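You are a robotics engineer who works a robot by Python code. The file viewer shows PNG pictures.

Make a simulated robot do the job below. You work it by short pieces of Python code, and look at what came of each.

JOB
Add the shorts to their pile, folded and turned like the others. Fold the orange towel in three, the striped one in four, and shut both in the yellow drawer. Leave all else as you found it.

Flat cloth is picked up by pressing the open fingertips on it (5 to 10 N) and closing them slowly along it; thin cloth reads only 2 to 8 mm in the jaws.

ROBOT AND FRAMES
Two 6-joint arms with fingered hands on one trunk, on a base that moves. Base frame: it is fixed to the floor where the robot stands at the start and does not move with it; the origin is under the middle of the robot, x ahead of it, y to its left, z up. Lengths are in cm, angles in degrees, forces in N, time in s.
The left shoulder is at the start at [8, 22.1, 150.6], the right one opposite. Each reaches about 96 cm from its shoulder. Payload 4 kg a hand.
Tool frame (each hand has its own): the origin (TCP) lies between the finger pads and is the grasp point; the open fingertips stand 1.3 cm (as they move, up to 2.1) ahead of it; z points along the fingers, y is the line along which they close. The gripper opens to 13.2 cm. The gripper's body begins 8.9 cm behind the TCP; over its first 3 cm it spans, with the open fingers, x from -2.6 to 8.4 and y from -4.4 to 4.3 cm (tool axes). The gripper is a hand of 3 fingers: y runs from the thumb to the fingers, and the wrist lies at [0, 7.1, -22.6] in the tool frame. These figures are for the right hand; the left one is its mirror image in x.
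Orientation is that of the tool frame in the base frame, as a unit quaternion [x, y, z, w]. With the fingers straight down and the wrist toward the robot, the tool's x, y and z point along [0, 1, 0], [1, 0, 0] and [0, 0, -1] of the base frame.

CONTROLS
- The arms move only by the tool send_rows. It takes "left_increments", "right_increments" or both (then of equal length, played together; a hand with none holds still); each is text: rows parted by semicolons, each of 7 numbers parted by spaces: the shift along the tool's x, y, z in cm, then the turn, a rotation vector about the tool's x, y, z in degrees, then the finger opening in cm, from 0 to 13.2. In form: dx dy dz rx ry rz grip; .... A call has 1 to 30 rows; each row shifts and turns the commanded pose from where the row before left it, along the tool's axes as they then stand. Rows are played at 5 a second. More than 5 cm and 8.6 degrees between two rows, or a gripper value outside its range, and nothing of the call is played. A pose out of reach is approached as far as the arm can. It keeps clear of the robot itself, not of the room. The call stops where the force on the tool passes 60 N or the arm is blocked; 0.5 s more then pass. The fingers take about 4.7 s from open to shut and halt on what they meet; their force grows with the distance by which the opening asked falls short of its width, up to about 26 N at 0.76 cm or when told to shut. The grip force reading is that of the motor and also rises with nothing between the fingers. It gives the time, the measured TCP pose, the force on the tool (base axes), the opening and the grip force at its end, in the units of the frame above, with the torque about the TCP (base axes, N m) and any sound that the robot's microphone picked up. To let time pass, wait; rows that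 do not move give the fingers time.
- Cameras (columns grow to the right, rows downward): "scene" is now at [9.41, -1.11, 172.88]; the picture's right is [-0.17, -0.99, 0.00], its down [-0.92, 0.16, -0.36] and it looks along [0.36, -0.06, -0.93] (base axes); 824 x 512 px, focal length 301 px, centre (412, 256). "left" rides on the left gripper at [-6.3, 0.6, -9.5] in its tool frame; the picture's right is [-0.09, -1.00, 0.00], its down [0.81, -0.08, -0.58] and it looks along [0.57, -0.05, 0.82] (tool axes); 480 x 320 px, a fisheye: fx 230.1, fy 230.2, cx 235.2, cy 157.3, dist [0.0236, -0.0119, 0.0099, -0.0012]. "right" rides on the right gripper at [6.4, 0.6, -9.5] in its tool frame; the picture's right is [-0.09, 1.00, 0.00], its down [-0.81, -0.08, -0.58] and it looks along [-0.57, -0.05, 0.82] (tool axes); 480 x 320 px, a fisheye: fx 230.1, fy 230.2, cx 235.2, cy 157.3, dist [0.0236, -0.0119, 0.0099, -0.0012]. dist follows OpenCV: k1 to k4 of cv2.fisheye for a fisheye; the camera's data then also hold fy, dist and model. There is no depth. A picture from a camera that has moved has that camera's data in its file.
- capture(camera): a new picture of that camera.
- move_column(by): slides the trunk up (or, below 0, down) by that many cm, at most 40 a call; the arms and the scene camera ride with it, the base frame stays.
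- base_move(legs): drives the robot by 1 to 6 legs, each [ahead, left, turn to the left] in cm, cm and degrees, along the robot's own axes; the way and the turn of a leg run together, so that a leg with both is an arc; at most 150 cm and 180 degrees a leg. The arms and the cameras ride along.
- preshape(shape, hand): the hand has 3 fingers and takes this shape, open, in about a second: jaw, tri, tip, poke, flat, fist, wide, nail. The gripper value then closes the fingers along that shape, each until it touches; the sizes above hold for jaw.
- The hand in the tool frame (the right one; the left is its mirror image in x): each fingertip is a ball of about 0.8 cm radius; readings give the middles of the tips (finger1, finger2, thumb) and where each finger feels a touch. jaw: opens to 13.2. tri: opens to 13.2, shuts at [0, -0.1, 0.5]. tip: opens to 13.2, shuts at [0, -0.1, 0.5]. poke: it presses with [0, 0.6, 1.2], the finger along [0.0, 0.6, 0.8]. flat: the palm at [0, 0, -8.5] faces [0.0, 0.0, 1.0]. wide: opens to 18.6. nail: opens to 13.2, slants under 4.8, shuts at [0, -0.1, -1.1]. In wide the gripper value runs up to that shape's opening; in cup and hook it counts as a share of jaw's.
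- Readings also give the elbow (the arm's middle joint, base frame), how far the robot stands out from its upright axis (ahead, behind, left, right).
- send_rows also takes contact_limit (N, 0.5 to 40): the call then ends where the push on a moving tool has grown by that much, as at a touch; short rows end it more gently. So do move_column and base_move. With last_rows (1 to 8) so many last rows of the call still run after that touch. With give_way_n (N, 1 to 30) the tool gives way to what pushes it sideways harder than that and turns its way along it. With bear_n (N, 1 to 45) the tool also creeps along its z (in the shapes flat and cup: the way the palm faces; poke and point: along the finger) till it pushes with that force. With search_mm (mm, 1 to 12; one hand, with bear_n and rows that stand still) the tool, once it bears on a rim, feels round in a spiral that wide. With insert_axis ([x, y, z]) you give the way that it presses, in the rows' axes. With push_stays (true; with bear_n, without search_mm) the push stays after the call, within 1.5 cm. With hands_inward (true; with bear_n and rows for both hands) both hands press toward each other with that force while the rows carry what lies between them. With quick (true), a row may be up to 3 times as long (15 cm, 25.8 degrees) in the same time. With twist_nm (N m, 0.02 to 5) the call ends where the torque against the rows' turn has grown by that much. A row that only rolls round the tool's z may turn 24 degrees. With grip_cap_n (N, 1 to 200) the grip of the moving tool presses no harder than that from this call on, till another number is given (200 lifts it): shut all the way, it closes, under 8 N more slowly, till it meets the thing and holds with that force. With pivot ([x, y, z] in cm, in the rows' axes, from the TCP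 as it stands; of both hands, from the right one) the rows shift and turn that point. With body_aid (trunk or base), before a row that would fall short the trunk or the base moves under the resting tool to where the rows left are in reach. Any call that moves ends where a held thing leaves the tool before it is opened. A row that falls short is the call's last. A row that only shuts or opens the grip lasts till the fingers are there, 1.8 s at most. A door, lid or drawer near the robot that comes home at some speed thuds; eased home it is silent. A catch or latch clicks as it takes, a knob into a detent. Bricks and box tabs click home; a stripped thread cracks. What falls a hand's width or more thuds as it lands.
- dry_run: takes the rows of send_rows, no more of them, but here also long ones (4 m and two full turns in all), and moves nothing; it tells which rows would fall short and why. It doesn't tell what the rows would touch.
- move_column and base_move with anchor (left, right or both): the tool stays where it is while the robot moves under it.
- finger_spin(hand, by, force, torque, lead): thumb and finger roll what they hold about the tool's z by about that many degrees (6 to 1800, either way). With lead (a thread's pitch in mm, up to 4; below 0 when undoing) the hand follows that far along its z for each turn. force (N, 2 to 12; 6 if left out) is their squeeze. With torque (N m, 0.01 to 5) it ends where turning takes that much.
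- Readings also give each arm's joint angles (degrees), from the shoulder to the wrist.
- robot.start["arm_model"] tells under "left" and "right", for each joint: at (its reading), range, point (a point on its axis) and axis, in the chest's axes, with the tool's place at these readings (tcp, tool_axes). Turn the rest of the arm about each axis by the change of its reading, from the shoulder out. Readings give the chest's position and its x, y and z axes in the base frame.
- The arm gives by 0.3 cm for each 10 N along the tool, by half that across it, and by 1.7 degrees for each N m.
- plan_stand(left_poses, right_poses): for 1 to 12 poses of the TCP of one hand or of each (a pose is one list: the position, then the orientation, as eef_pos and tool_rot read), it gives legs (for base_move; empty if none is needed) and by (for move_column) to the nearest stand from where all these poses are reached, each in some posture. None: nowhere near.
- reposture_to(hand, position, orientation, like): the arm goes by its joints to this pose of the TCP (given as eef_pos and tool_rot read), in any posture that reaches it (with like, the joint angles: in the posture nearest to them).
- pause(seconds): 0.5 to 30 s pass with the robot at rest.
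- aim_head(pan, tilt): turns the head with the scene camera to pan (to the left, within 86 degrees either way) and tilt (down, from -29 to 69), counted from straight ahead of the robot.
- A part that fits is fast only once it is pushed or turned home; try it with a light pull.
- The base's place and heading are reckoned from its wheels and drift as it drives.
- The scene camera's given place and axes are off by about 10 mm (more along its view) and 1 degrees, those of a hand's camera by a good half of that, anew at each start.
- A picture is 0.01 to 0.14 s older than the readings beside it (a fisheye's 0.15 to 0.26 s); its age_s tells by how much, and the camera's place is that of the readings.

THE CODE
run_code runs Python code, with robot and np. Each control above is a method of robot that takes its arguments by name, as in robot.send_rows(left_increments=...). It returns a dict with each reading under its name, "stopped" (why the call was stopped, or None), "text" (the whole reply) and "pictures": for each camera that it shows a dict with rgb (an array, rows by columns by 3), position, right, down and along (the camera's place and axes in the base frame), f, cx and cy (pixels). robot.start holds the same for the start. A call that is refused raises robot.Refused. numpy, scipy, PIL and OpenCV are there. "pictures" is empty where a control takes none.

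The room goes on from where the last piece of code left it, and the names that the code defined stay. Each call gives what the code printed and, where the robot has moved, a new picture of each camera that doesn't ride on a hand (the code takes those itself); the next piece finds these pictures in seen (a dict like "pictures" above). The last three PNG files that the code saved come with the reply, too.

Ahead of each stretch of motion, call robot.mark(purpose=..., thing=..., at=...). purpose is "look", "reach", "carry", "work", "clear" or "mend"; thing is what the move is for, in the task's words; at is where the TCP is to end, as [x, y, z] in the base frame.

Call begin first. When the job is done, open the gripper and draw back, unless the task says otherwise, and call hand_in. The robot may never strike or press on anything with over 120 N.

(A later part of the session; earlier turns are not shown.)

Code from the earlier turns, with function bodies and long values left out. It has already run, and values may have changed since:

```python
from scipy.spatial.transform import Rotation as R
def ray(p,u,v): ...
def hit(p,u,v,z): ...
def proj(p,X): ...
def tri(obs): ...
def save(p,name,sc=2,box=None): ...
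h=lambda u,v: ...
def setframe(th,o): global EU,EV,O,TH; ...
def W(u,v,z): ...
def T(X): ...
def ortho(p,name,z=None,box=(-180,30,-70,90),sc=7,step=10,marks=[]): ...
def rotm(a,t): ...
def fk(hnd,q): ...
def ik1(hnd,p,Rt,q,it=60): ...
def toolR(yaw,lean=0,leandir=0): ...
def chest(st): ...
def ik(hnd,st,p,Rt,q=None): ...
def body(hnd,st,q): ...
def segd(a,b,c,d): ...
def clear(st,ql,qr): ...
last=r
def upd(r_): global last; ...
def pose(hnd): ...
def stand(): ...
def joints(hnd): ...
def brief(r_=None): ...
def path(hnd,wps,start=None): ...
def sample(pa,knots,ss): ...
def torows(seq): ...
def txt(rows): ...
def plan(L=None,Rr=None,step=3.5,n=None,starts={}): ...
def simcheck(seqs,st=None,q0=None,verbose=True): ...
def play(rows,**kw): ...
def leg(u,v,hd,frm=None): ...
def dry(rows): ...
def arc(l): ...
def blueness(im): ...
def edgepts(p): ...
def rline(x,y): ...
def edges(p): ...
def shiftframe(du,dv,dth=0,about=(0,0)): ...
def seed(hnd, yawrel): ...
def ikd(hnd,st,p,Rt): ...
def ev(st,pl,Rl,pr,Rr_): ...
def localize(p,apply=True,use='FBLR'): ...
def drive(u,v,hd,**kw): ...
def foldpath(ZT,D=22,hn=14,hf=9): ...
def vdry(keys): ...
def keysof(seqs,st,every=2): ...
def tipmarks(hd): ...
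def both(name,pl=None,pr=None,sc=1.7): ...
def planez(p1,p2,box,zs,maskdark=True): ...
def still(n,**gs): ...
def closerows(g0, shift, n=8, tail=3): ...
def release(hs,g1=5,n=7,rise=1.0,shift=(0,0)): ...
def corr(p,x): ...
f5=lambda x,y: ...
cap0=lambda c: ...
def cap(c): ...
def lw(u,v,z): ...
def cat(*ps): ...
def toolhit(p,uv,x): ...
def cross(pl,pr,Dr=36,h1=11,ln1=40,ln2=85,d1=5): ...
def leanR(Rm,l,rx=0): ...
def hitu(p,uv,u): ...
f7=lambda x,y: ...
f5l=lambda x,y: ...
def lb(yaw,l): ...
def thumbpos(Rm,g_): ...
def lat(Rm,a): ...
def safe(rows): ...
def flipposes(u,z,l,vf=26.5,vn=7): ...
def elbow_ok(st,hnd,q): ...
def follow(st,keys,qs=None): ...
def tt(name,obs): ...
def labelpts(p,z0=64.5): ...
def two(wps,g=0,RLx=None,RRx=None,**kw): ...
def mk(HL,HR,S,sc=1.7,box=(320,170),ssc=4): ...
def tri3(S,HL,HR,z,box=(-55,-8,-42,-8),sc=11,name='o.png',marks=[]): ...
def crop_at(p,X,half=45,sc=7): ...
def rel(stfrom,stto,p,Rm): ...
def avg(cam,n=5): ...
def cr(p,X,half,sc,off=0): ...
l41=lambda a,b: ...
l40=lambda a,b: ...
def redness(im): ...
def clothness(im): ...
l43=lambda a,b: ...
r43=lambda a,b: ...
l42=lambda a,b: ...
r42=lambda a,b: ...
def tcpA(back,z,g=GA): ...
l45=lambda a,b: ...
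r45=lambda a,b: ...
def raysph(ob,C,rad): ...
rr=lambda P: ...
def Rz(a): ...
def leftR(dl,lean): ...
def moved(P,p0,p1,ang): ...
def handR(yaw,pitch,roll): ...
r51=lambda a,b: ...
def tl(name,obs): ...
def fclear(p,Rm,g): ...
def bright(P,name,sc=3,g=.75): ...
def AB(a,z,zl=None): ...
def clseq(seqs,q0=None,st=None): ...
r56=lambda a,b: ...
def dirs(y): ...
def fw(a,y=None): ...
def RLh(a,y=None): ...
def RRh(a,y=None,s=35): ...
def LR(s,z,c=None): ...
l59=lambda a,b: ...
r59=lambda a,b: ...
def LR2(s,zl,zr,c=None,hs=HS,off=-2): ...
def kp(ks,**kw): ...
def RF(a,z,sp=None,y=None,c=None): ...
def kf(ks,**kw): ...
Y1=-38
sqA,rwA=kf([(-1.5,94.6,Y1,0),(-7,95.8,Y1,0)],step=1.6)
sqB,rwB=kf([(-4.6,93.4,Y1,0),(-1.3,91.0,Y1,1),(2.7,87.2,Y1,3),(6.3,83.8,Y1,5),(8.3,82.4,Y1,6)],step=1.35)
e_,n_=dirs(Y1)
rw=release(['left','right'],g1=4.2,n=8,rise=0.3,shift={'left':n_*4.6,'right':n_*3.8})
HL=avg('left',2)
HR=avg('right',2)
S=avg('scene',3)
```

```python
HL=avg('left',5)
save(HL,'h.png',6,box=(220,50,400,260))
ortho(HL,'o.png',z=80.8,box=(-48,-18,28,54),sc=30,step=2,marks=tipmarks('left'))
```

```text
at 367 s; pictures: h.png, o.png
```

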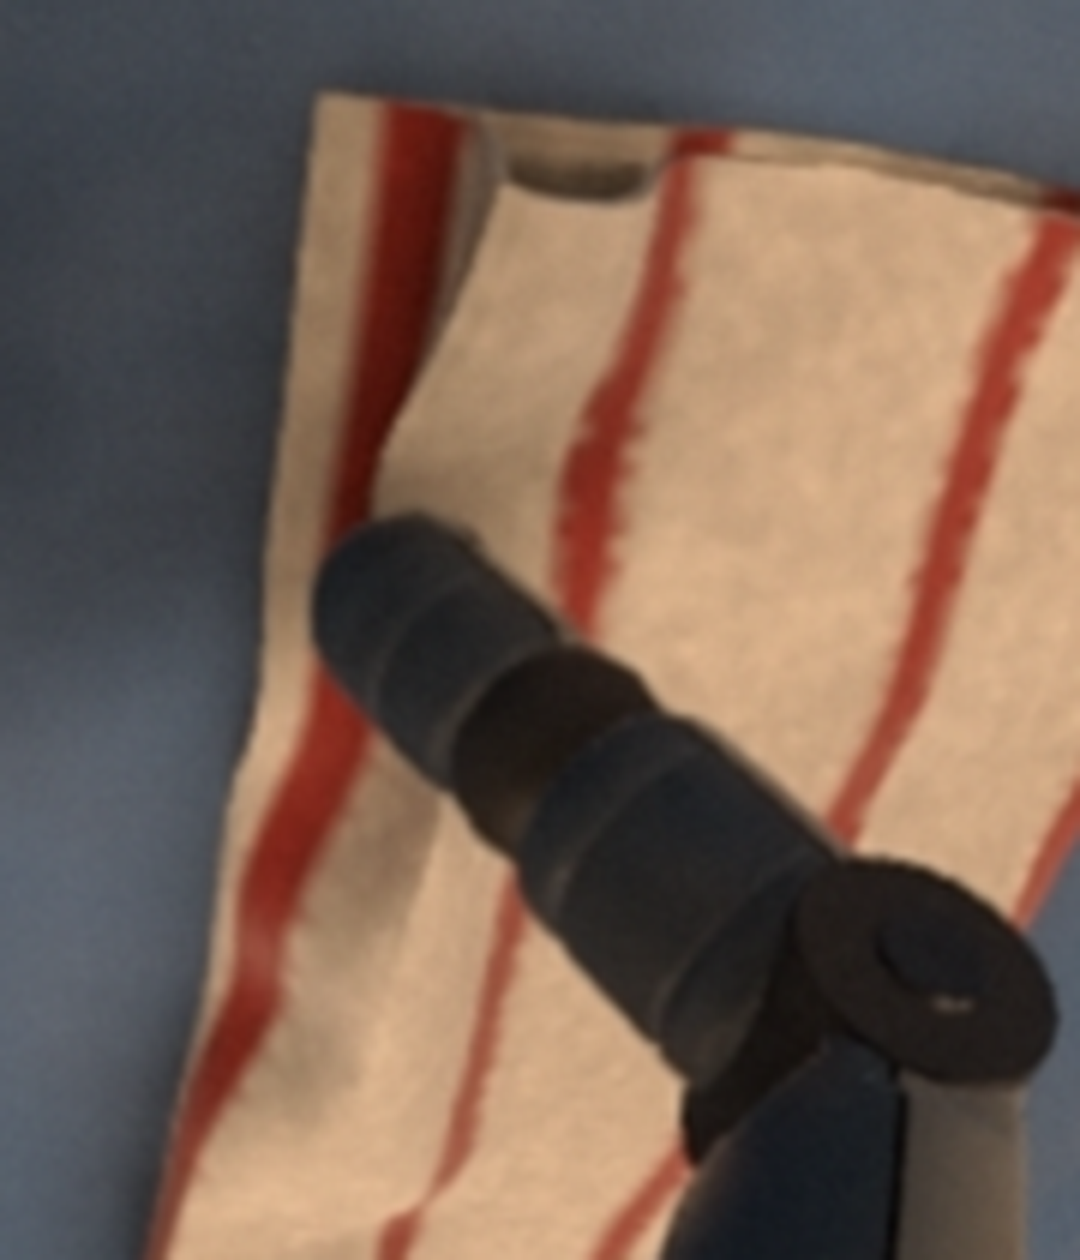

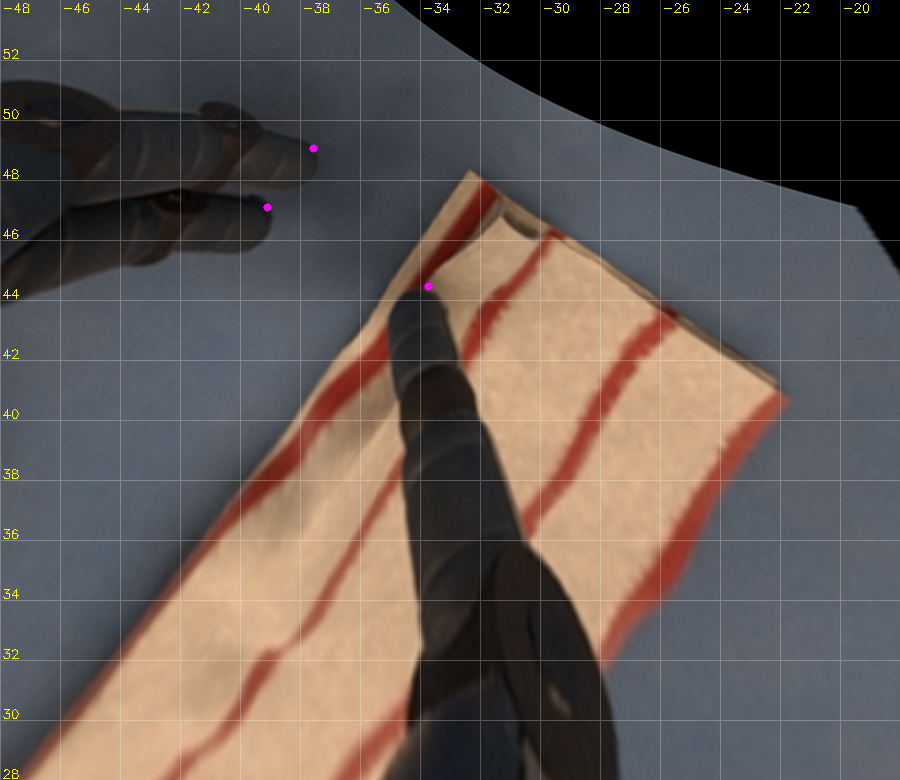

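```python
st0=stand()
def fkw(hd,q,st=None):
    c,Rc=chest(st or stand()); x,Rm,_,_=fk(hd,q); return c+Rc@x,Rc@Rm
CM=np.array([-38.8,29.3]); YW=143.5
p0,R0=pose('right'); q0,_=ik('right',st0,p0,R0,joints('right'))
ph,Rh=W(*CM,88),lb(YW,2.2)
qh,e=ikd('right',st0,ph,Rh); print(np.round(q0),np.round(qh),e)
N=22
def sm(t): t=np.clip(t,0,1); return t*t*(3-2*t)
seq=[]
ts=np.linspace(0,1,N+1)
# trapezoid profile for the turn, starting once the tips are clear
vel=np.clip(np.minimum((np.arange(N)-1.2)/3.5,(N-0.5-np.arange(N))/3.5),0,1); ss=np.r_[0,np.cumsum(vel)]/vel.sum()
for t,s_ in zip(ts,ss):
    p,Rm=fkw('right',q0+(qh-q0)*s_,st0)
    zt=T(p0)[2]+(88-T(p0)[2])*sm(t/0.2)
    p=p.copy(); p[2]=max(p[2],zt)
    seq.append((p,Rm,4.2+1.0*sm(t/0.5)))
seq[0]=(p0,R0,4.2)
for i in range(0,N+1,2): print(np.round(T(seq[i][0]),1),round(np.degrees(np.arccos(-seq[i][1][2,2]))))
rwR=torows(seq); print(max(np.linalg.norm(x[:3]) for x in rwR),max(np.linalg.norm(x[3:6]) for x in rwR))
pl,Rl=pose('left')
sqL,rwL=plan([(W(-37.5,47.3,87),None,4.2),(W(-45,48,96),None,4.2),(W(-62,40,101),lb(60,15),4.2)],None,n=N)
sq={'left':sqL['left'],'right':seq}; rw={'left':rwL['left'],'right':rwR}
print(len(rwL['left']))
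simcheck(sq); dry(rw)
```

```text
[-51.   1.  91.  26. -70. 129.] [ -40.   11.   88.  -20.  -66. -147.] 0.0
[-54.7  21.3  82.7] 6
[-54.7  21.3  85. ] 6
[-52.4  23.5  87.9] 11
[-48.4  29.   88. ] 31
[-46.6  34.5  88.5] 51
[-47.3  38.3  91.7] 64
[-49.3  39.8  93.2] 68
[-50.8  38.9  92.7] 62
[-50.1  36.2  90.6] 48
[-46.4  32.8  88.5] 28
[-40.9  30.1  88. ] 8
[-38.8  29.3  88. ] 2
3.6650394611742616 17.14904047983074
22
sim: n 22 err 5.4 clear 1.9 elbowz 107.9 jump 17 {'left': array([  19.,   -1.,  127.,   30., -114.,  105.]), 'right': array([ -40.,   11.,   88.,  -20.,  -66., -147.])}
dry: left hand would fall short: row 16, 17, 18, 19, 20, 21, 22 (row 16: joint 5 at its end (1 is at the shoulder); short by 1.1 cm and 1.0 degrees; the last pose is in reach with the trunk moved by 5.0 cm; with body_aid the robot looks for a place from which the rows are in reach)
at 367 s; pictures: scene
```

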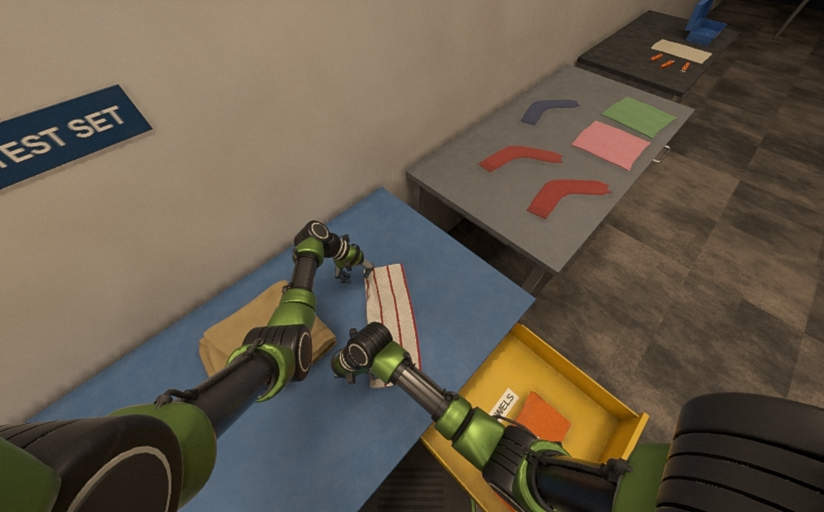

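```python
N=24
vel=np.clip(np.minimum((np.arange(N)-0.8)/3.5,(N-0.5-np.arange(N))/3.5),0,1); ss=np.r_[0,np.cumsum(vel)]/vel.sum()
ts=np.linspace(0,1,N+1); t0=T(p0)
def mkseq(Lmax,zh=87.5):
    seq=[]
    for t,s_ in zip(ts,ss):
        yw=-128+(YW+128)*s_
        c=t0[:2]+(CM-t0[:2])*sm((t-0.05)/0.8); z=t0[2]+(zh-t0[2])*sm(t/0.22)
        l=Lmax*np.cos(np.clip((yw+20)/112,-1,1)*np.pi/2)**1.5*sm(s_/0.1)
        Rm=toolR(yw,l,-20)
        w0=1-sm(s_/0.25); w1=sm((s_-0.75)/0.25)
        Rm=R.from_rotvec(w0*R.from_matrix(R0@toolR(-128).T).as_rotvec()+w1*R.from_matrix(Rh@toolR(YW).T).as_rotvec()).as_matrix()@Rm
        seq.append((W(*c,z),Rm,4.2+1.0*sm(t/0.5)))
    seq[0]=(p0,R0,4.2); return seq
for Lm in (20,28,36,42):
    seq=mkseq(Lm); print(Lm,end=' '); simcheck({'right':seq})
for P,Rp in (((-62,44,97),lb(70,15)),((-66,42,98),lb(80,10)),((-70,40,98),lb(90,10)),((-66,45,99),toolR(70,25,-30))):
    q,e=ikd('left',st0,W(*P),Rp); print(P,np.round(q),e)
```

```text
20 sim: n 24 err 4.2 clear 0.8 elbowz 108.1 jump 16 {'left': array([  5.,  26.,  56.,  44., -82.,  86.]), 'right': array([ -40.,   11.,   87.,  -20.,  -66., -146.])}
28 sim: n 24 err 1.0 clear 1.1 elbowz 108.1 jump 16 {'left': array([  5.,  26.,  56.,  44., -82.,  86.]), 'right': array([ -40.,   11.,   87.,  -20.,  -66., -146.])}
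36 sim: n 24 err 0.0 clear 1.4 elbowz 107.9 jump 17 {'left': array([  5.,  26.,  56.,  44., -82.,  86.]), 'right': array([ -40.,   11.,   87.,  -20.,  -66., -146.])}
42 sim: n 24 err 0.0 clear 1.5 elbowz 107.8 jump 17 {'left': array([  5.,  26.,  56.,  44., -82.,  86.]), 'right': array([ -40.,   11.,   87.,  -20.,  -66., -146.])}
(-62, 44, 97) [  21.    1.  117.   27. -113.  106.] 0.0
(-66, 42, 98) [  30.   -4.  124.   33. -113.  111.] 0.0
(-70, 40, 98) [  36.   -9.  129.   32. -111.  114.] 0.0
(-66, 45, 99) [  44.  -13.  127.   51. -102.   79.] 0.0
at 367 s; pictures: none, as the robot has not moved
```

```python
seq=mkseq(35)
sqL,rwL=plan([(W(-38,47.5,88),None,4.2),(W(-47,49,94.5),None,4.2),(W(-64,46,96),toolR(70,12,0),4.2)],None,n=N)
sq={'left':sqL['left'],'right':seq}; rw={'left':rwL['left'],'right':torows(seq)}
w,cl,ez,j,q=simcheck(sq); print(max(np.linalg.norm(x[3:6]) for x in rw['right']))
safe(rw); assert cl>4 and w<0.5
robot.mark(purpose='reach',thing='striped towel',at=list(map(float,seq[-1][0])))
play(rw,quick=True); brief()
HR=avg('right',3); S=avg('scene',3); HL=avg('left',3)
tri3(S,HL,HR,80.7,box=(-62,-14,4,54),sc=12,marks=[CM]); both('h.png',HL,HR,sc=2)
```

```text
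sim: n 24 err 0.0 clear 5.4 elbowz 107.8 jump 17 {'left': array([  33.,   -5.,  119.,   38., -105.,   92.]), 'right': array([ -40.,   11.,   87.,  -20.,  -66., -146.])}
15.503137366345175
t 371.8 stopped None stand [-68.2 -10.1 -45.7 145.4]
  left [-64.  46.  96.] F [ 0.6 -0.2 -0.3] grip 4.07 0.1 tips [[-1.27, 2.94, 0.64], [1.23, 2.93, 0.58], [-0.01, -2.92, 0.43]] q [  33.   -5.  120.   39. -106.   92.]
  right [-38.8  29.2  87.6] F [-0.3 -0.4  0.4] grip 5.08 0.0 tips [[1.21, 3.34, 0.61], [-1.21, 3.41, 0.49], [-0.04, -3.48, 0.49]] q [ -40.   10.   88.  -21.  -66. -146.]
  > left joints allow a turn about the tool's z of: [10.0, -80.0]
  > right joints allow a turn about the tool's z of: [90.0, -20.0]
at 372 s; pictures: scene, o.png, h.png
```

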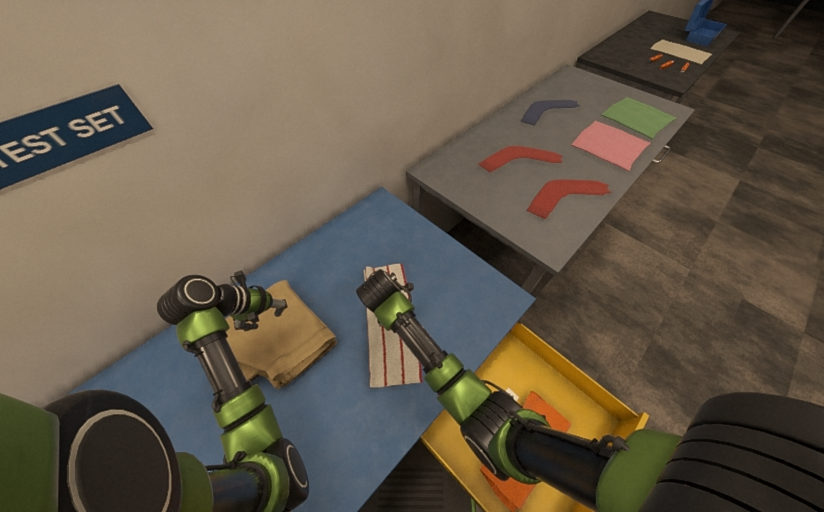

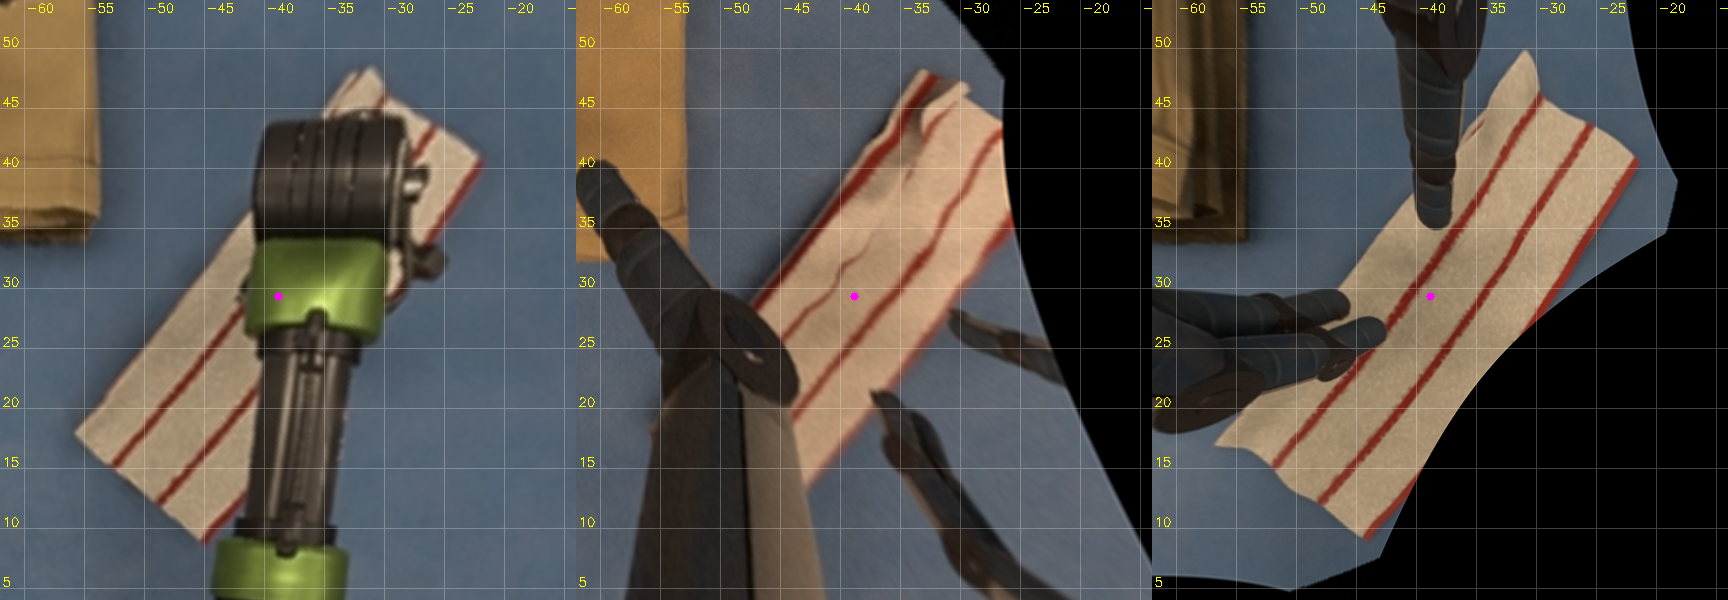

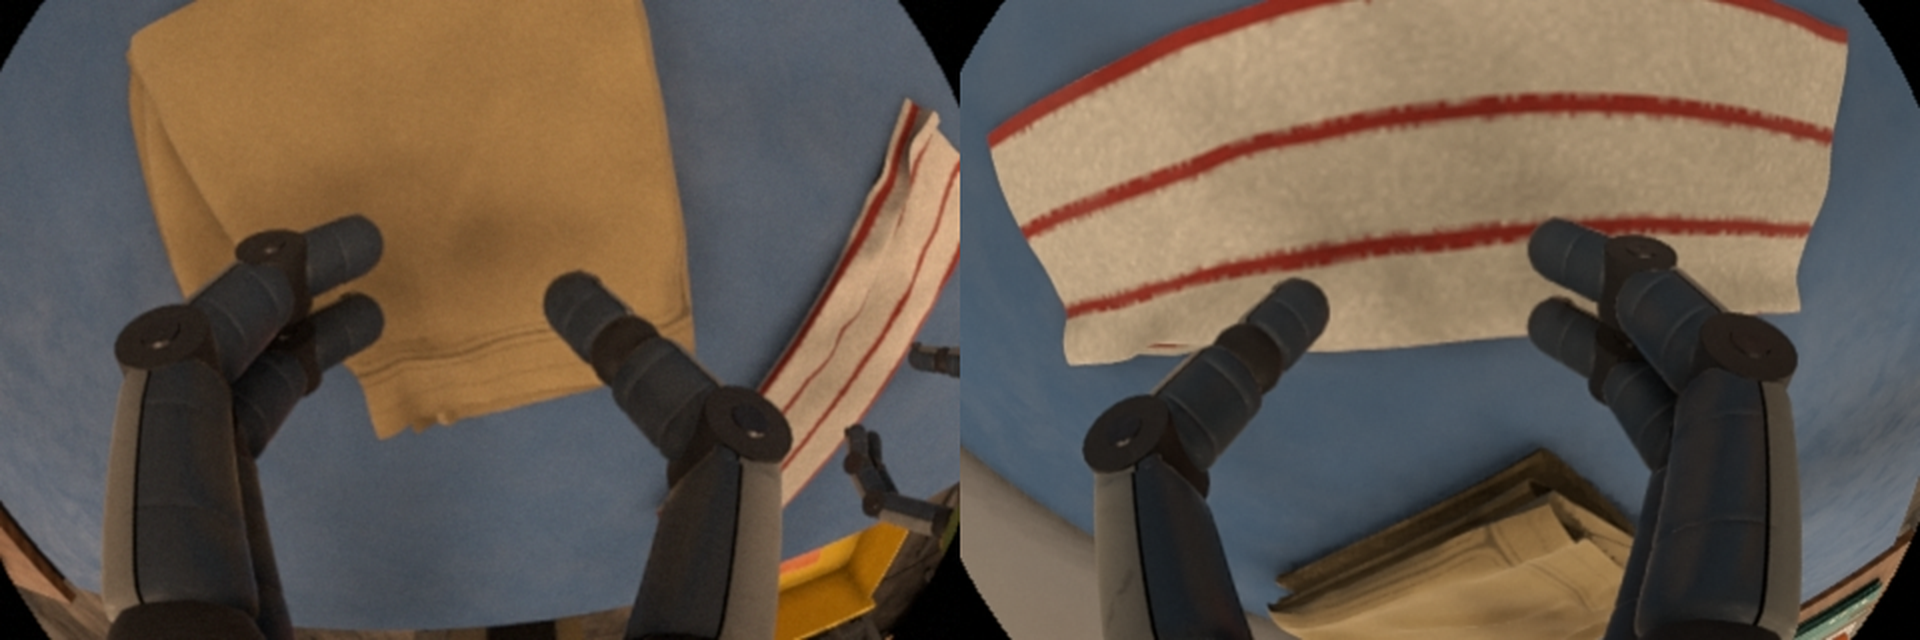

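```python
CM=np.array([-37.95,28.65])
sq,rw=plan(None,[(W(*CM,84.5),lb(YW,2.2),5.2),(W(*CM,82.1),lb(YW,2.2),5.2)],n=5)
safe(rw)
robot.mark(purpose='reach',thing='striped towel',at=list(map(float,W(*CM,81.7))))
play(rw); 
play(still(4,right=5.2),bear_n=7.5); brief()
print(last['text'][:1500])
HR=avg('right',3); HL=avg('left',3); both('h.png',HL,HR,sc=2)
ortho(HR,'o.png',z=80.7,box=(-62,-14,4,54),sc=16,step=5,marks=tipmarks('right'))
```

```text
t 374.7 stopped None stand [-68.2 -10.2 -45.7 145.4]
  left [-64.   46.   96.1] F [0.2 0.2 0. ] grip 4.07 0.1 tips [[-1.27, 2.94, 0.64], [1.23, 2.93, 0.58], [-0.01, -2.92, 0.43]] q [  33.   -5.  120.   39. -106.   92.]
  right [-37.9  28.7  81.6] F [ 0.6 -1.1  8.3] grip 5.04 0.0 tips [[1.21, 3.34, 0.61], [-1.21, 3.41, 0.49], [0.07, -3.4, 0.36]] q [ -39.   10.   78.  -22.  -56. -143.]
  > right joints allow a turn about the tool's z of: [330.0, -20.0]
time_s: 374.7
left_eef_pos: [85.55, 65.12, 96.08]
left_tool_rot: [-0.215, 0.971, 0.056, 0.086]
left_contact_force: [0.3, 0.0, 0.0]
left_mean force: [0.28, -0.38, -0.2]
left_ft_torque: [0.01, 0.02, 0.0]
left_grip_width: 4.07
left_finger_force: 0.1
left_shape: jaw
left_fingertips: [[-1.27, 2.94, 0.64], [1.23, 2.93, 0.58], [-0.01, -2.92, 0.43]]
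left_joint angles: [33.2, -4.6, 0.0, 119.5, 38.7, -105.7, 92.3]
left_elbow: [51.7, 50.6, 107.8]
right_eef_pos: [91.87, 34.41, 81.61]
right_tool_rot: [0.758, -0.652, -0.009, 0.011]
right_contact_force: [-0.3, -1.2, 8.3]
right_mean force: [0.01, -0.61, 5.02]
right_ft_torque: [-0.02, -0.22, -0.05]
right_grip_width: 5.04
right_finger_force: 0.0
right_shape: jaw
right_fingertips: [[1.21, 3.34, 0.61], [-1.21, 3.41, 0.49], [0.07, -3.4, 0.36]]
right_joint angles: [-38.8, 10.0, 0.0, 78.4, -21.8, -55.7, -143.4]
right_elbow: [58.6, 12.4, 109.2]
right joints allow a turn about the tool's z of: [330.0, -20.0]
trunk travel left (down, up): [-70.7, 13.3]
robot x, y, heading: [43.06, 28.17, -0.6]
stands out: [56.0, 29.0, 47.0, 32.0]
chest position: [42.89, 28.3, 145.43]
chest axes: [[0.9999, -0.012, -0.001], [0.012, 0.9999, -0.0007], [0.001, 0.0007, 1.0]]
head pan, tilt: [0.0, 55.0]
at 375 s; pictures: scene, h.png, o.png
```

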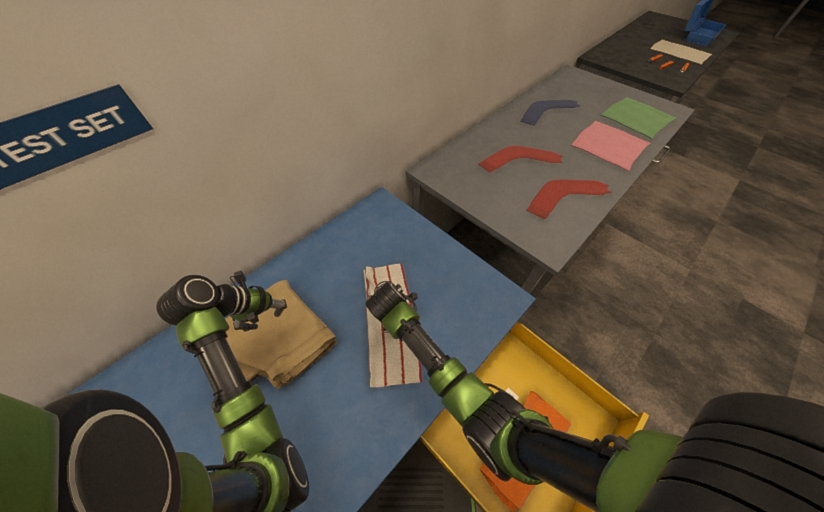

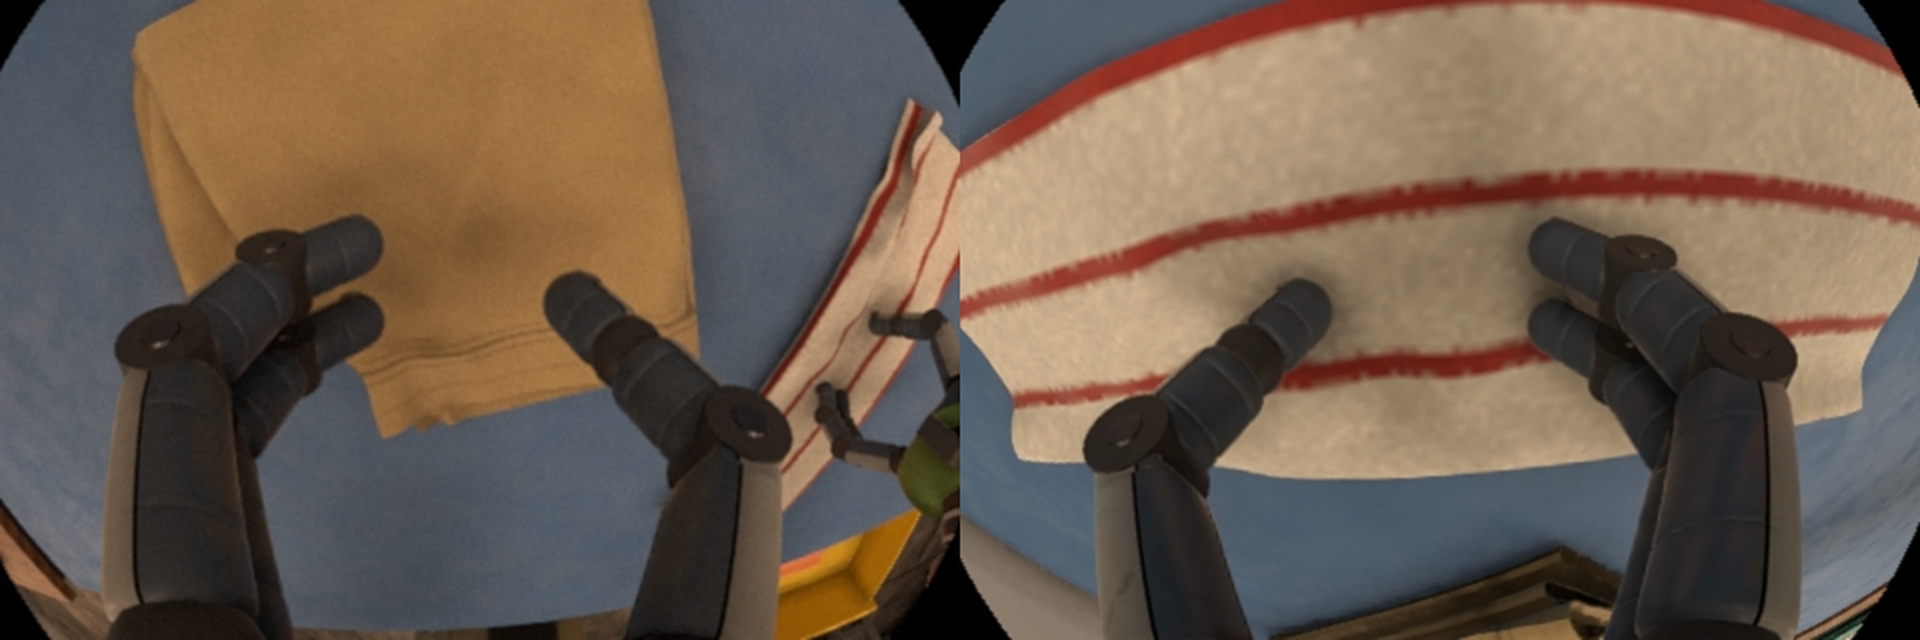

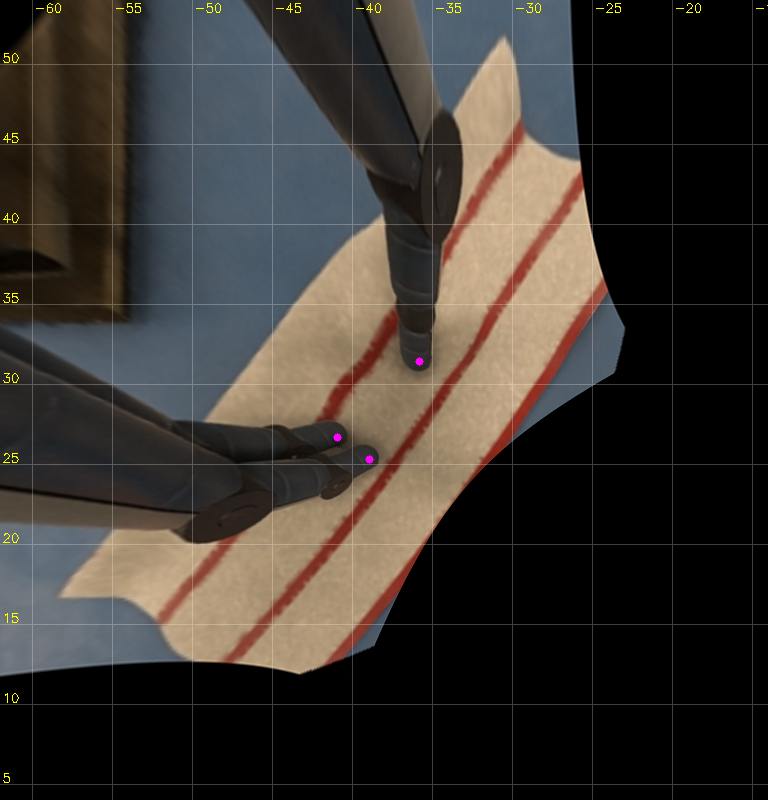

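```python
robot.mark(purpose='work',thing='striped towel',at=list(map(float,W(*CM,81.6))))
play({'right':[np.r_[0,0,0,0.5,0,0,5.2],np.r_[0,0,0,0.5,0,0,5.2],np.r_[0,0,0,0,0,0,5.2]]},bear_n=8); brief()
print(last['right_ft_torque'],last['right_contact_force'],[l for l in last['text'].split('\n') if 'touch' in l])
```

```text
t 375.5 stopped None stand [-68.2 -10.2 -45.7 145.4]
  left [-64.   46.   96.1] F [ 0.3  0.3 -0.1] grip 4.07 0.0 tips [[-1.27, 2.94, 0.64], [1.23, 2.93, 0.58], [-0.01, -2.92, 0.43]] q [  33.   -4.  120.   39. -106.   92.]
  right [-37.9  28.7  81.6] F [-1.1 -2.   8.3] grip 5.06 0.1 tips [[1.21, 3.34, 0.61], [-1.21, 3.41, 0.49], [-0.01, -3.53, 0.36]] q [ -39.   10.   79.  -22.  -55. -143.]
  > right joints allow a turn about the tool's z of: [330.0, -20.0]
[0.0, -0.34, 0.0] [-2.2, -0.7, 8.3] []
at 376 s; pictures: scene
```

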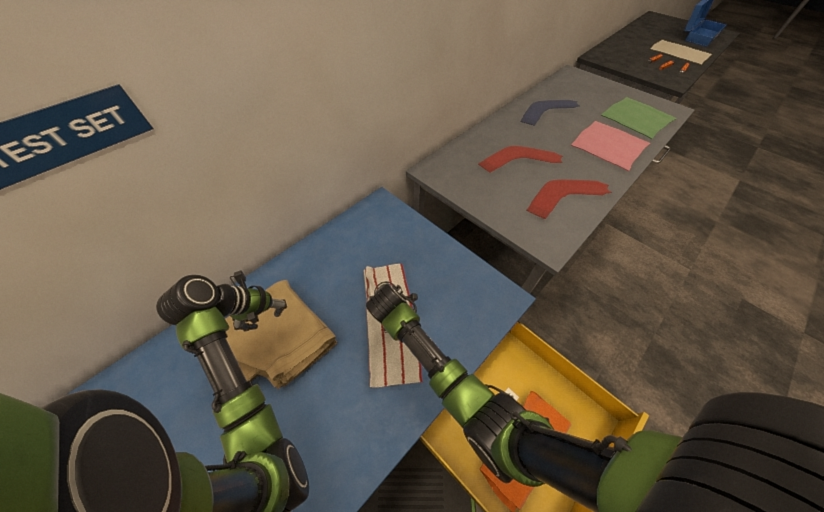

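```python
print(np.round(tipmarks('right'),2), last['right_tool_rot'])
print([k for k in last if 'right' in k])
HR=avg('right',3); HL=avg('left',4)
save(HR,'h.png',4,box=(100,60,400,240)); save(HL,'o.png',10,box=(380,130,480,240))
```

```text
[[-38.9  25.3  81. ]
 [-40.9  26.7  81.2]
 [-35.8  31.5  81.2]] [0.758, -0.653, -0.006, 0.005]
['right_eef_pos', 'right_tool_rot', 'right_contact_force', 'right_ft_torque', 'right_grip_width', 'right_finger_force', 'right_shape', 'right_fingertips', 'right_joint angles', 'right_elbow', "right joints allow a turn about the tool's z of"]
at 376 s; pictures: h.png, o.png
```

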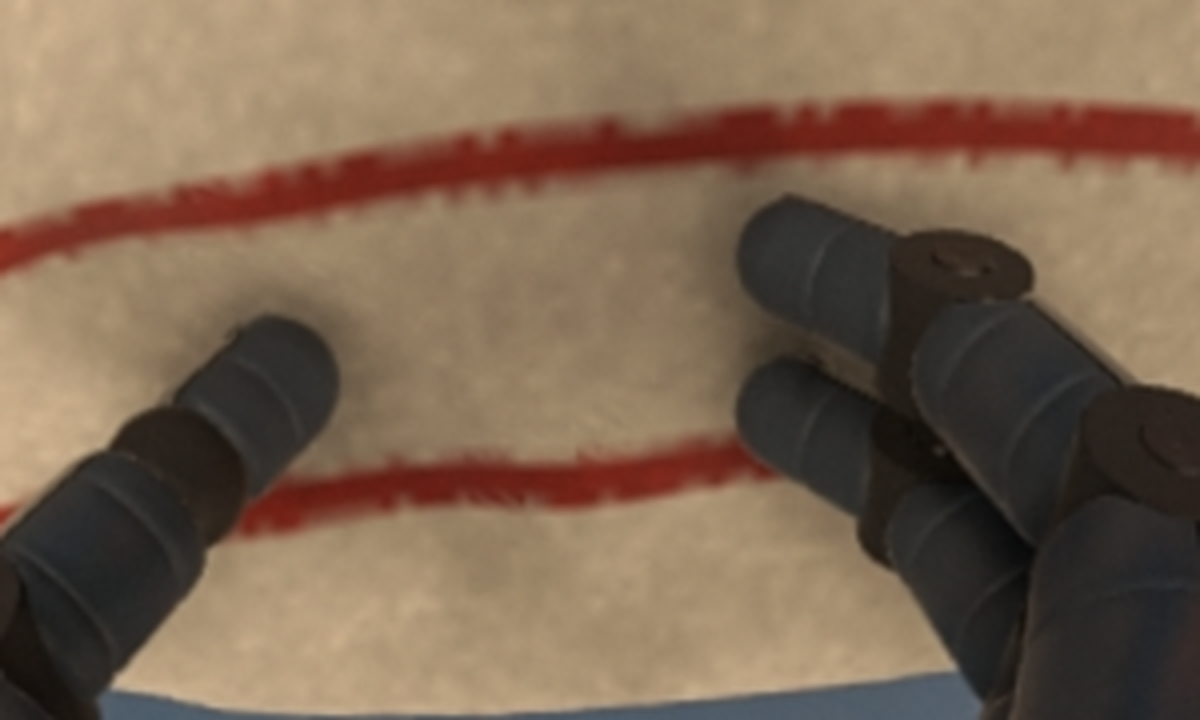

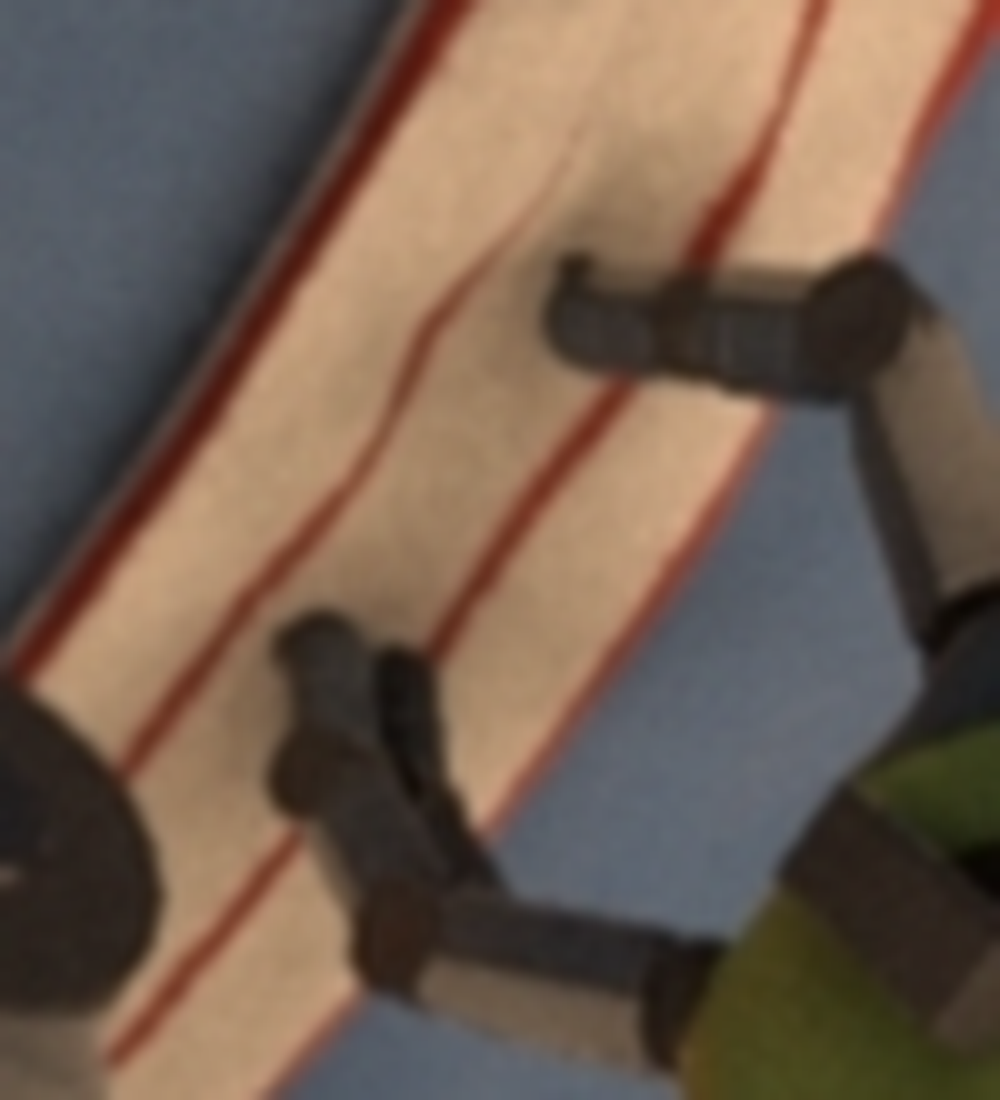

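```python
rw={'right':[np.r_[np.zeros(6),g] for g in (4.6,4.0,3.4,2.8,2.2,1.6,1.0,0,0,0,0)]}
play(rw,bear_n=8); brief()
HR=avg('right',3); HL=avg('left',4); both('h.png',HL,HR,sc=2)
save(HL,'o.png',6,box=(350,40,480,280))
```

```text
t 379.9 stopped None stand [-68.2 -10.2 -45.7 145.4]
  left [-64.   46.   96.1] F [ 0.1  0.2 -0.4] grip 4.07 0.1 tips [[-1.27, 2.94, 0.64], [1.23, 2.93, 0.58], [-0.01, -2.92, 0.43]] q [  33.   -5.  120.   39. -106.   92.]
  right [-37.9  28.7  81.3] F [ 0.6 -0.   7.7] grip 1.31 26.0 tips [[1.23, 1.04, 0.36], [-1.2, 0.87, 0.32], [-0.06, -0.76, -0.11]] q [ -39.   10.   78.  -22.  -55. -143.]
  > right joints allow a turn about the tool's z of: [330.0, -20.0]
at 380 s; pictures: scene, h.png, o.png
```

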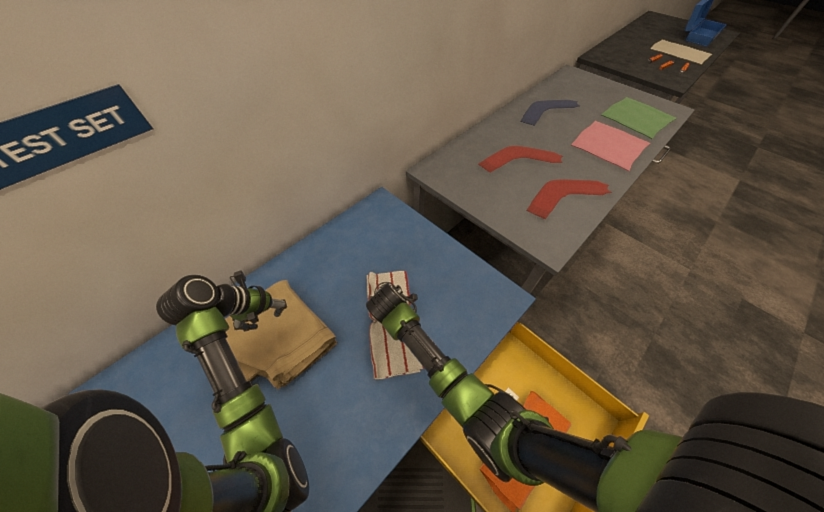

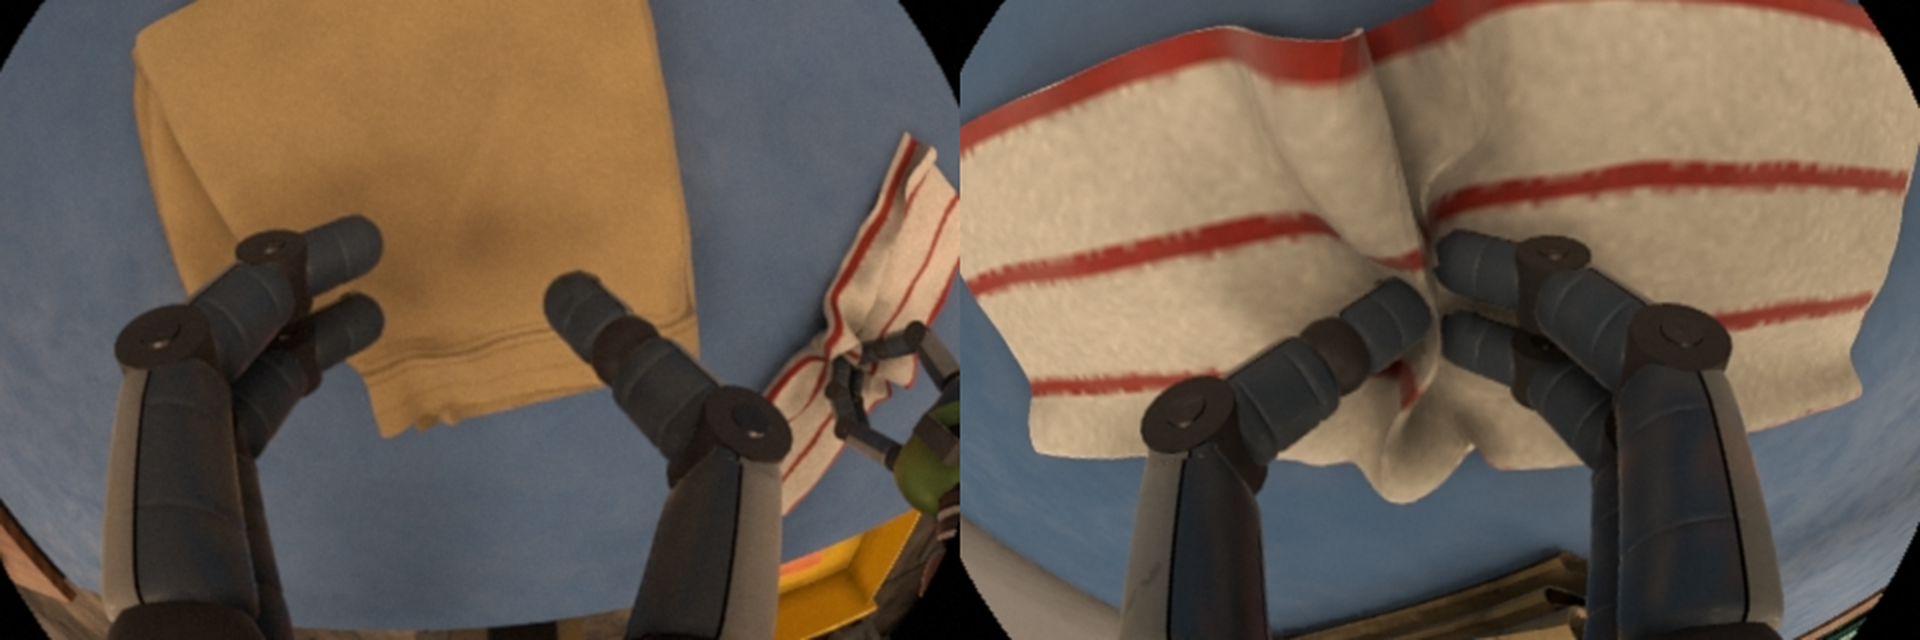

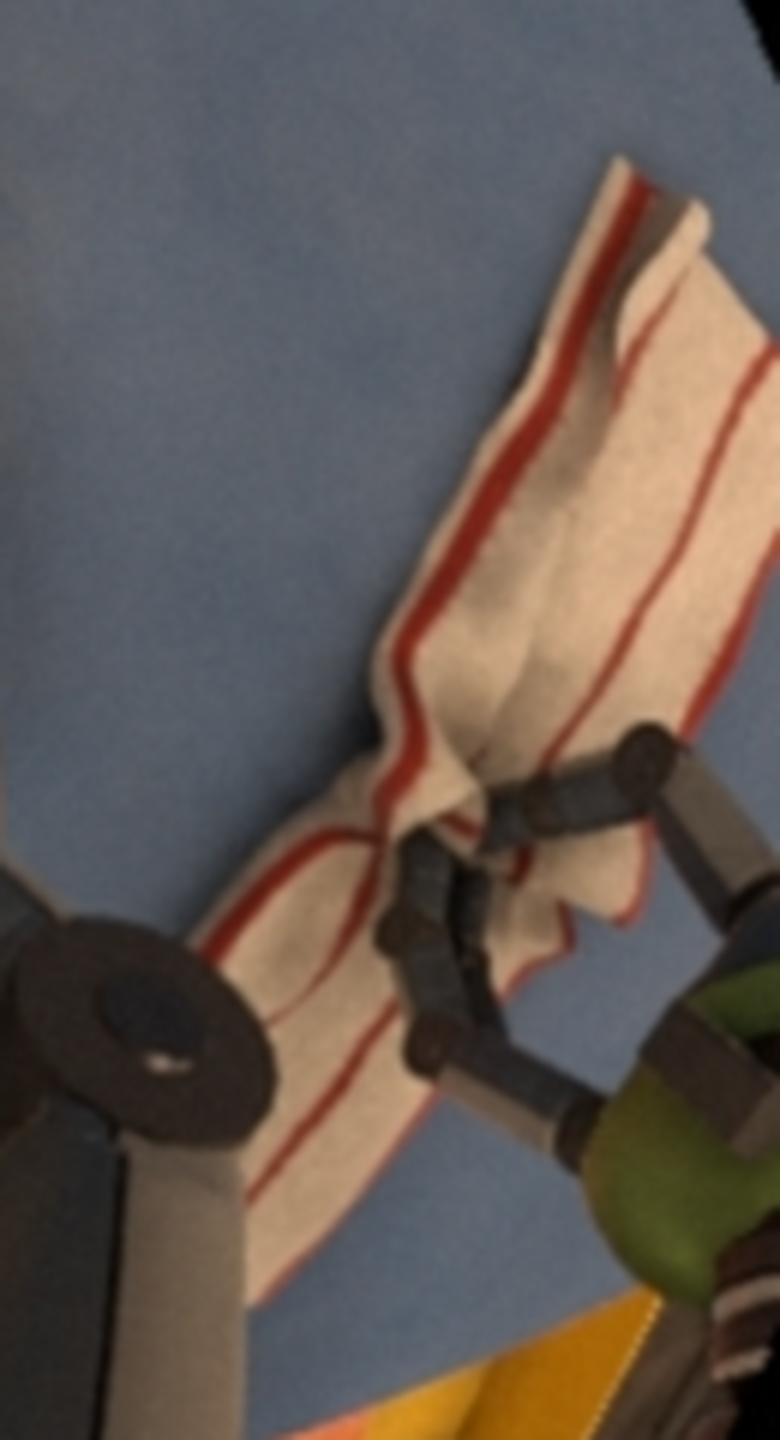

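```python
sq,rw=plan(None,[(W(*CM,84),toolR(YW),0),(W(*CM,91),toolR(YW),0)],step=1.2)
safe(rw)
robot.mark(purpose='work',thing='striped towel',at=list(map(float,W(*CM,100))))
play(rw); brief()
HR=avg('right',3); HL=avg('left',4); both('h.png',HL,HR,sc=2)
save(HL,'o.png',6,box=(350,40,480,280))
```

```text
t 382.4 stopped None stand [-68.2 -10.1 -45.7 145.4]
  left [-64.   46.   96.1] F [-0.1 -0.1 -0.6] grip 4.07 0.1 tips [[-1.27, 2.94, 0.64], [1.23, 2.93, 0.58], [-0.01, -2.92, 0.43]] q [  33.   -5.  120.   39. -106.   92.]
  right [-38.   28.6  90.7] F [-0.4  0.4 -1.1] grip 1.24 26.4 tips [[1.18, 0.84, 0.29], [-1.2, 0.87, 0.32], [-0.06, -0.76, -0.11]] q [ -39.    9.   95.  -20.  -69. -148.]
  > right joints allow a turn about the tool's z of: [80.0, -20.0]
at 383 s; pictures: scene, h.png, o.png
```

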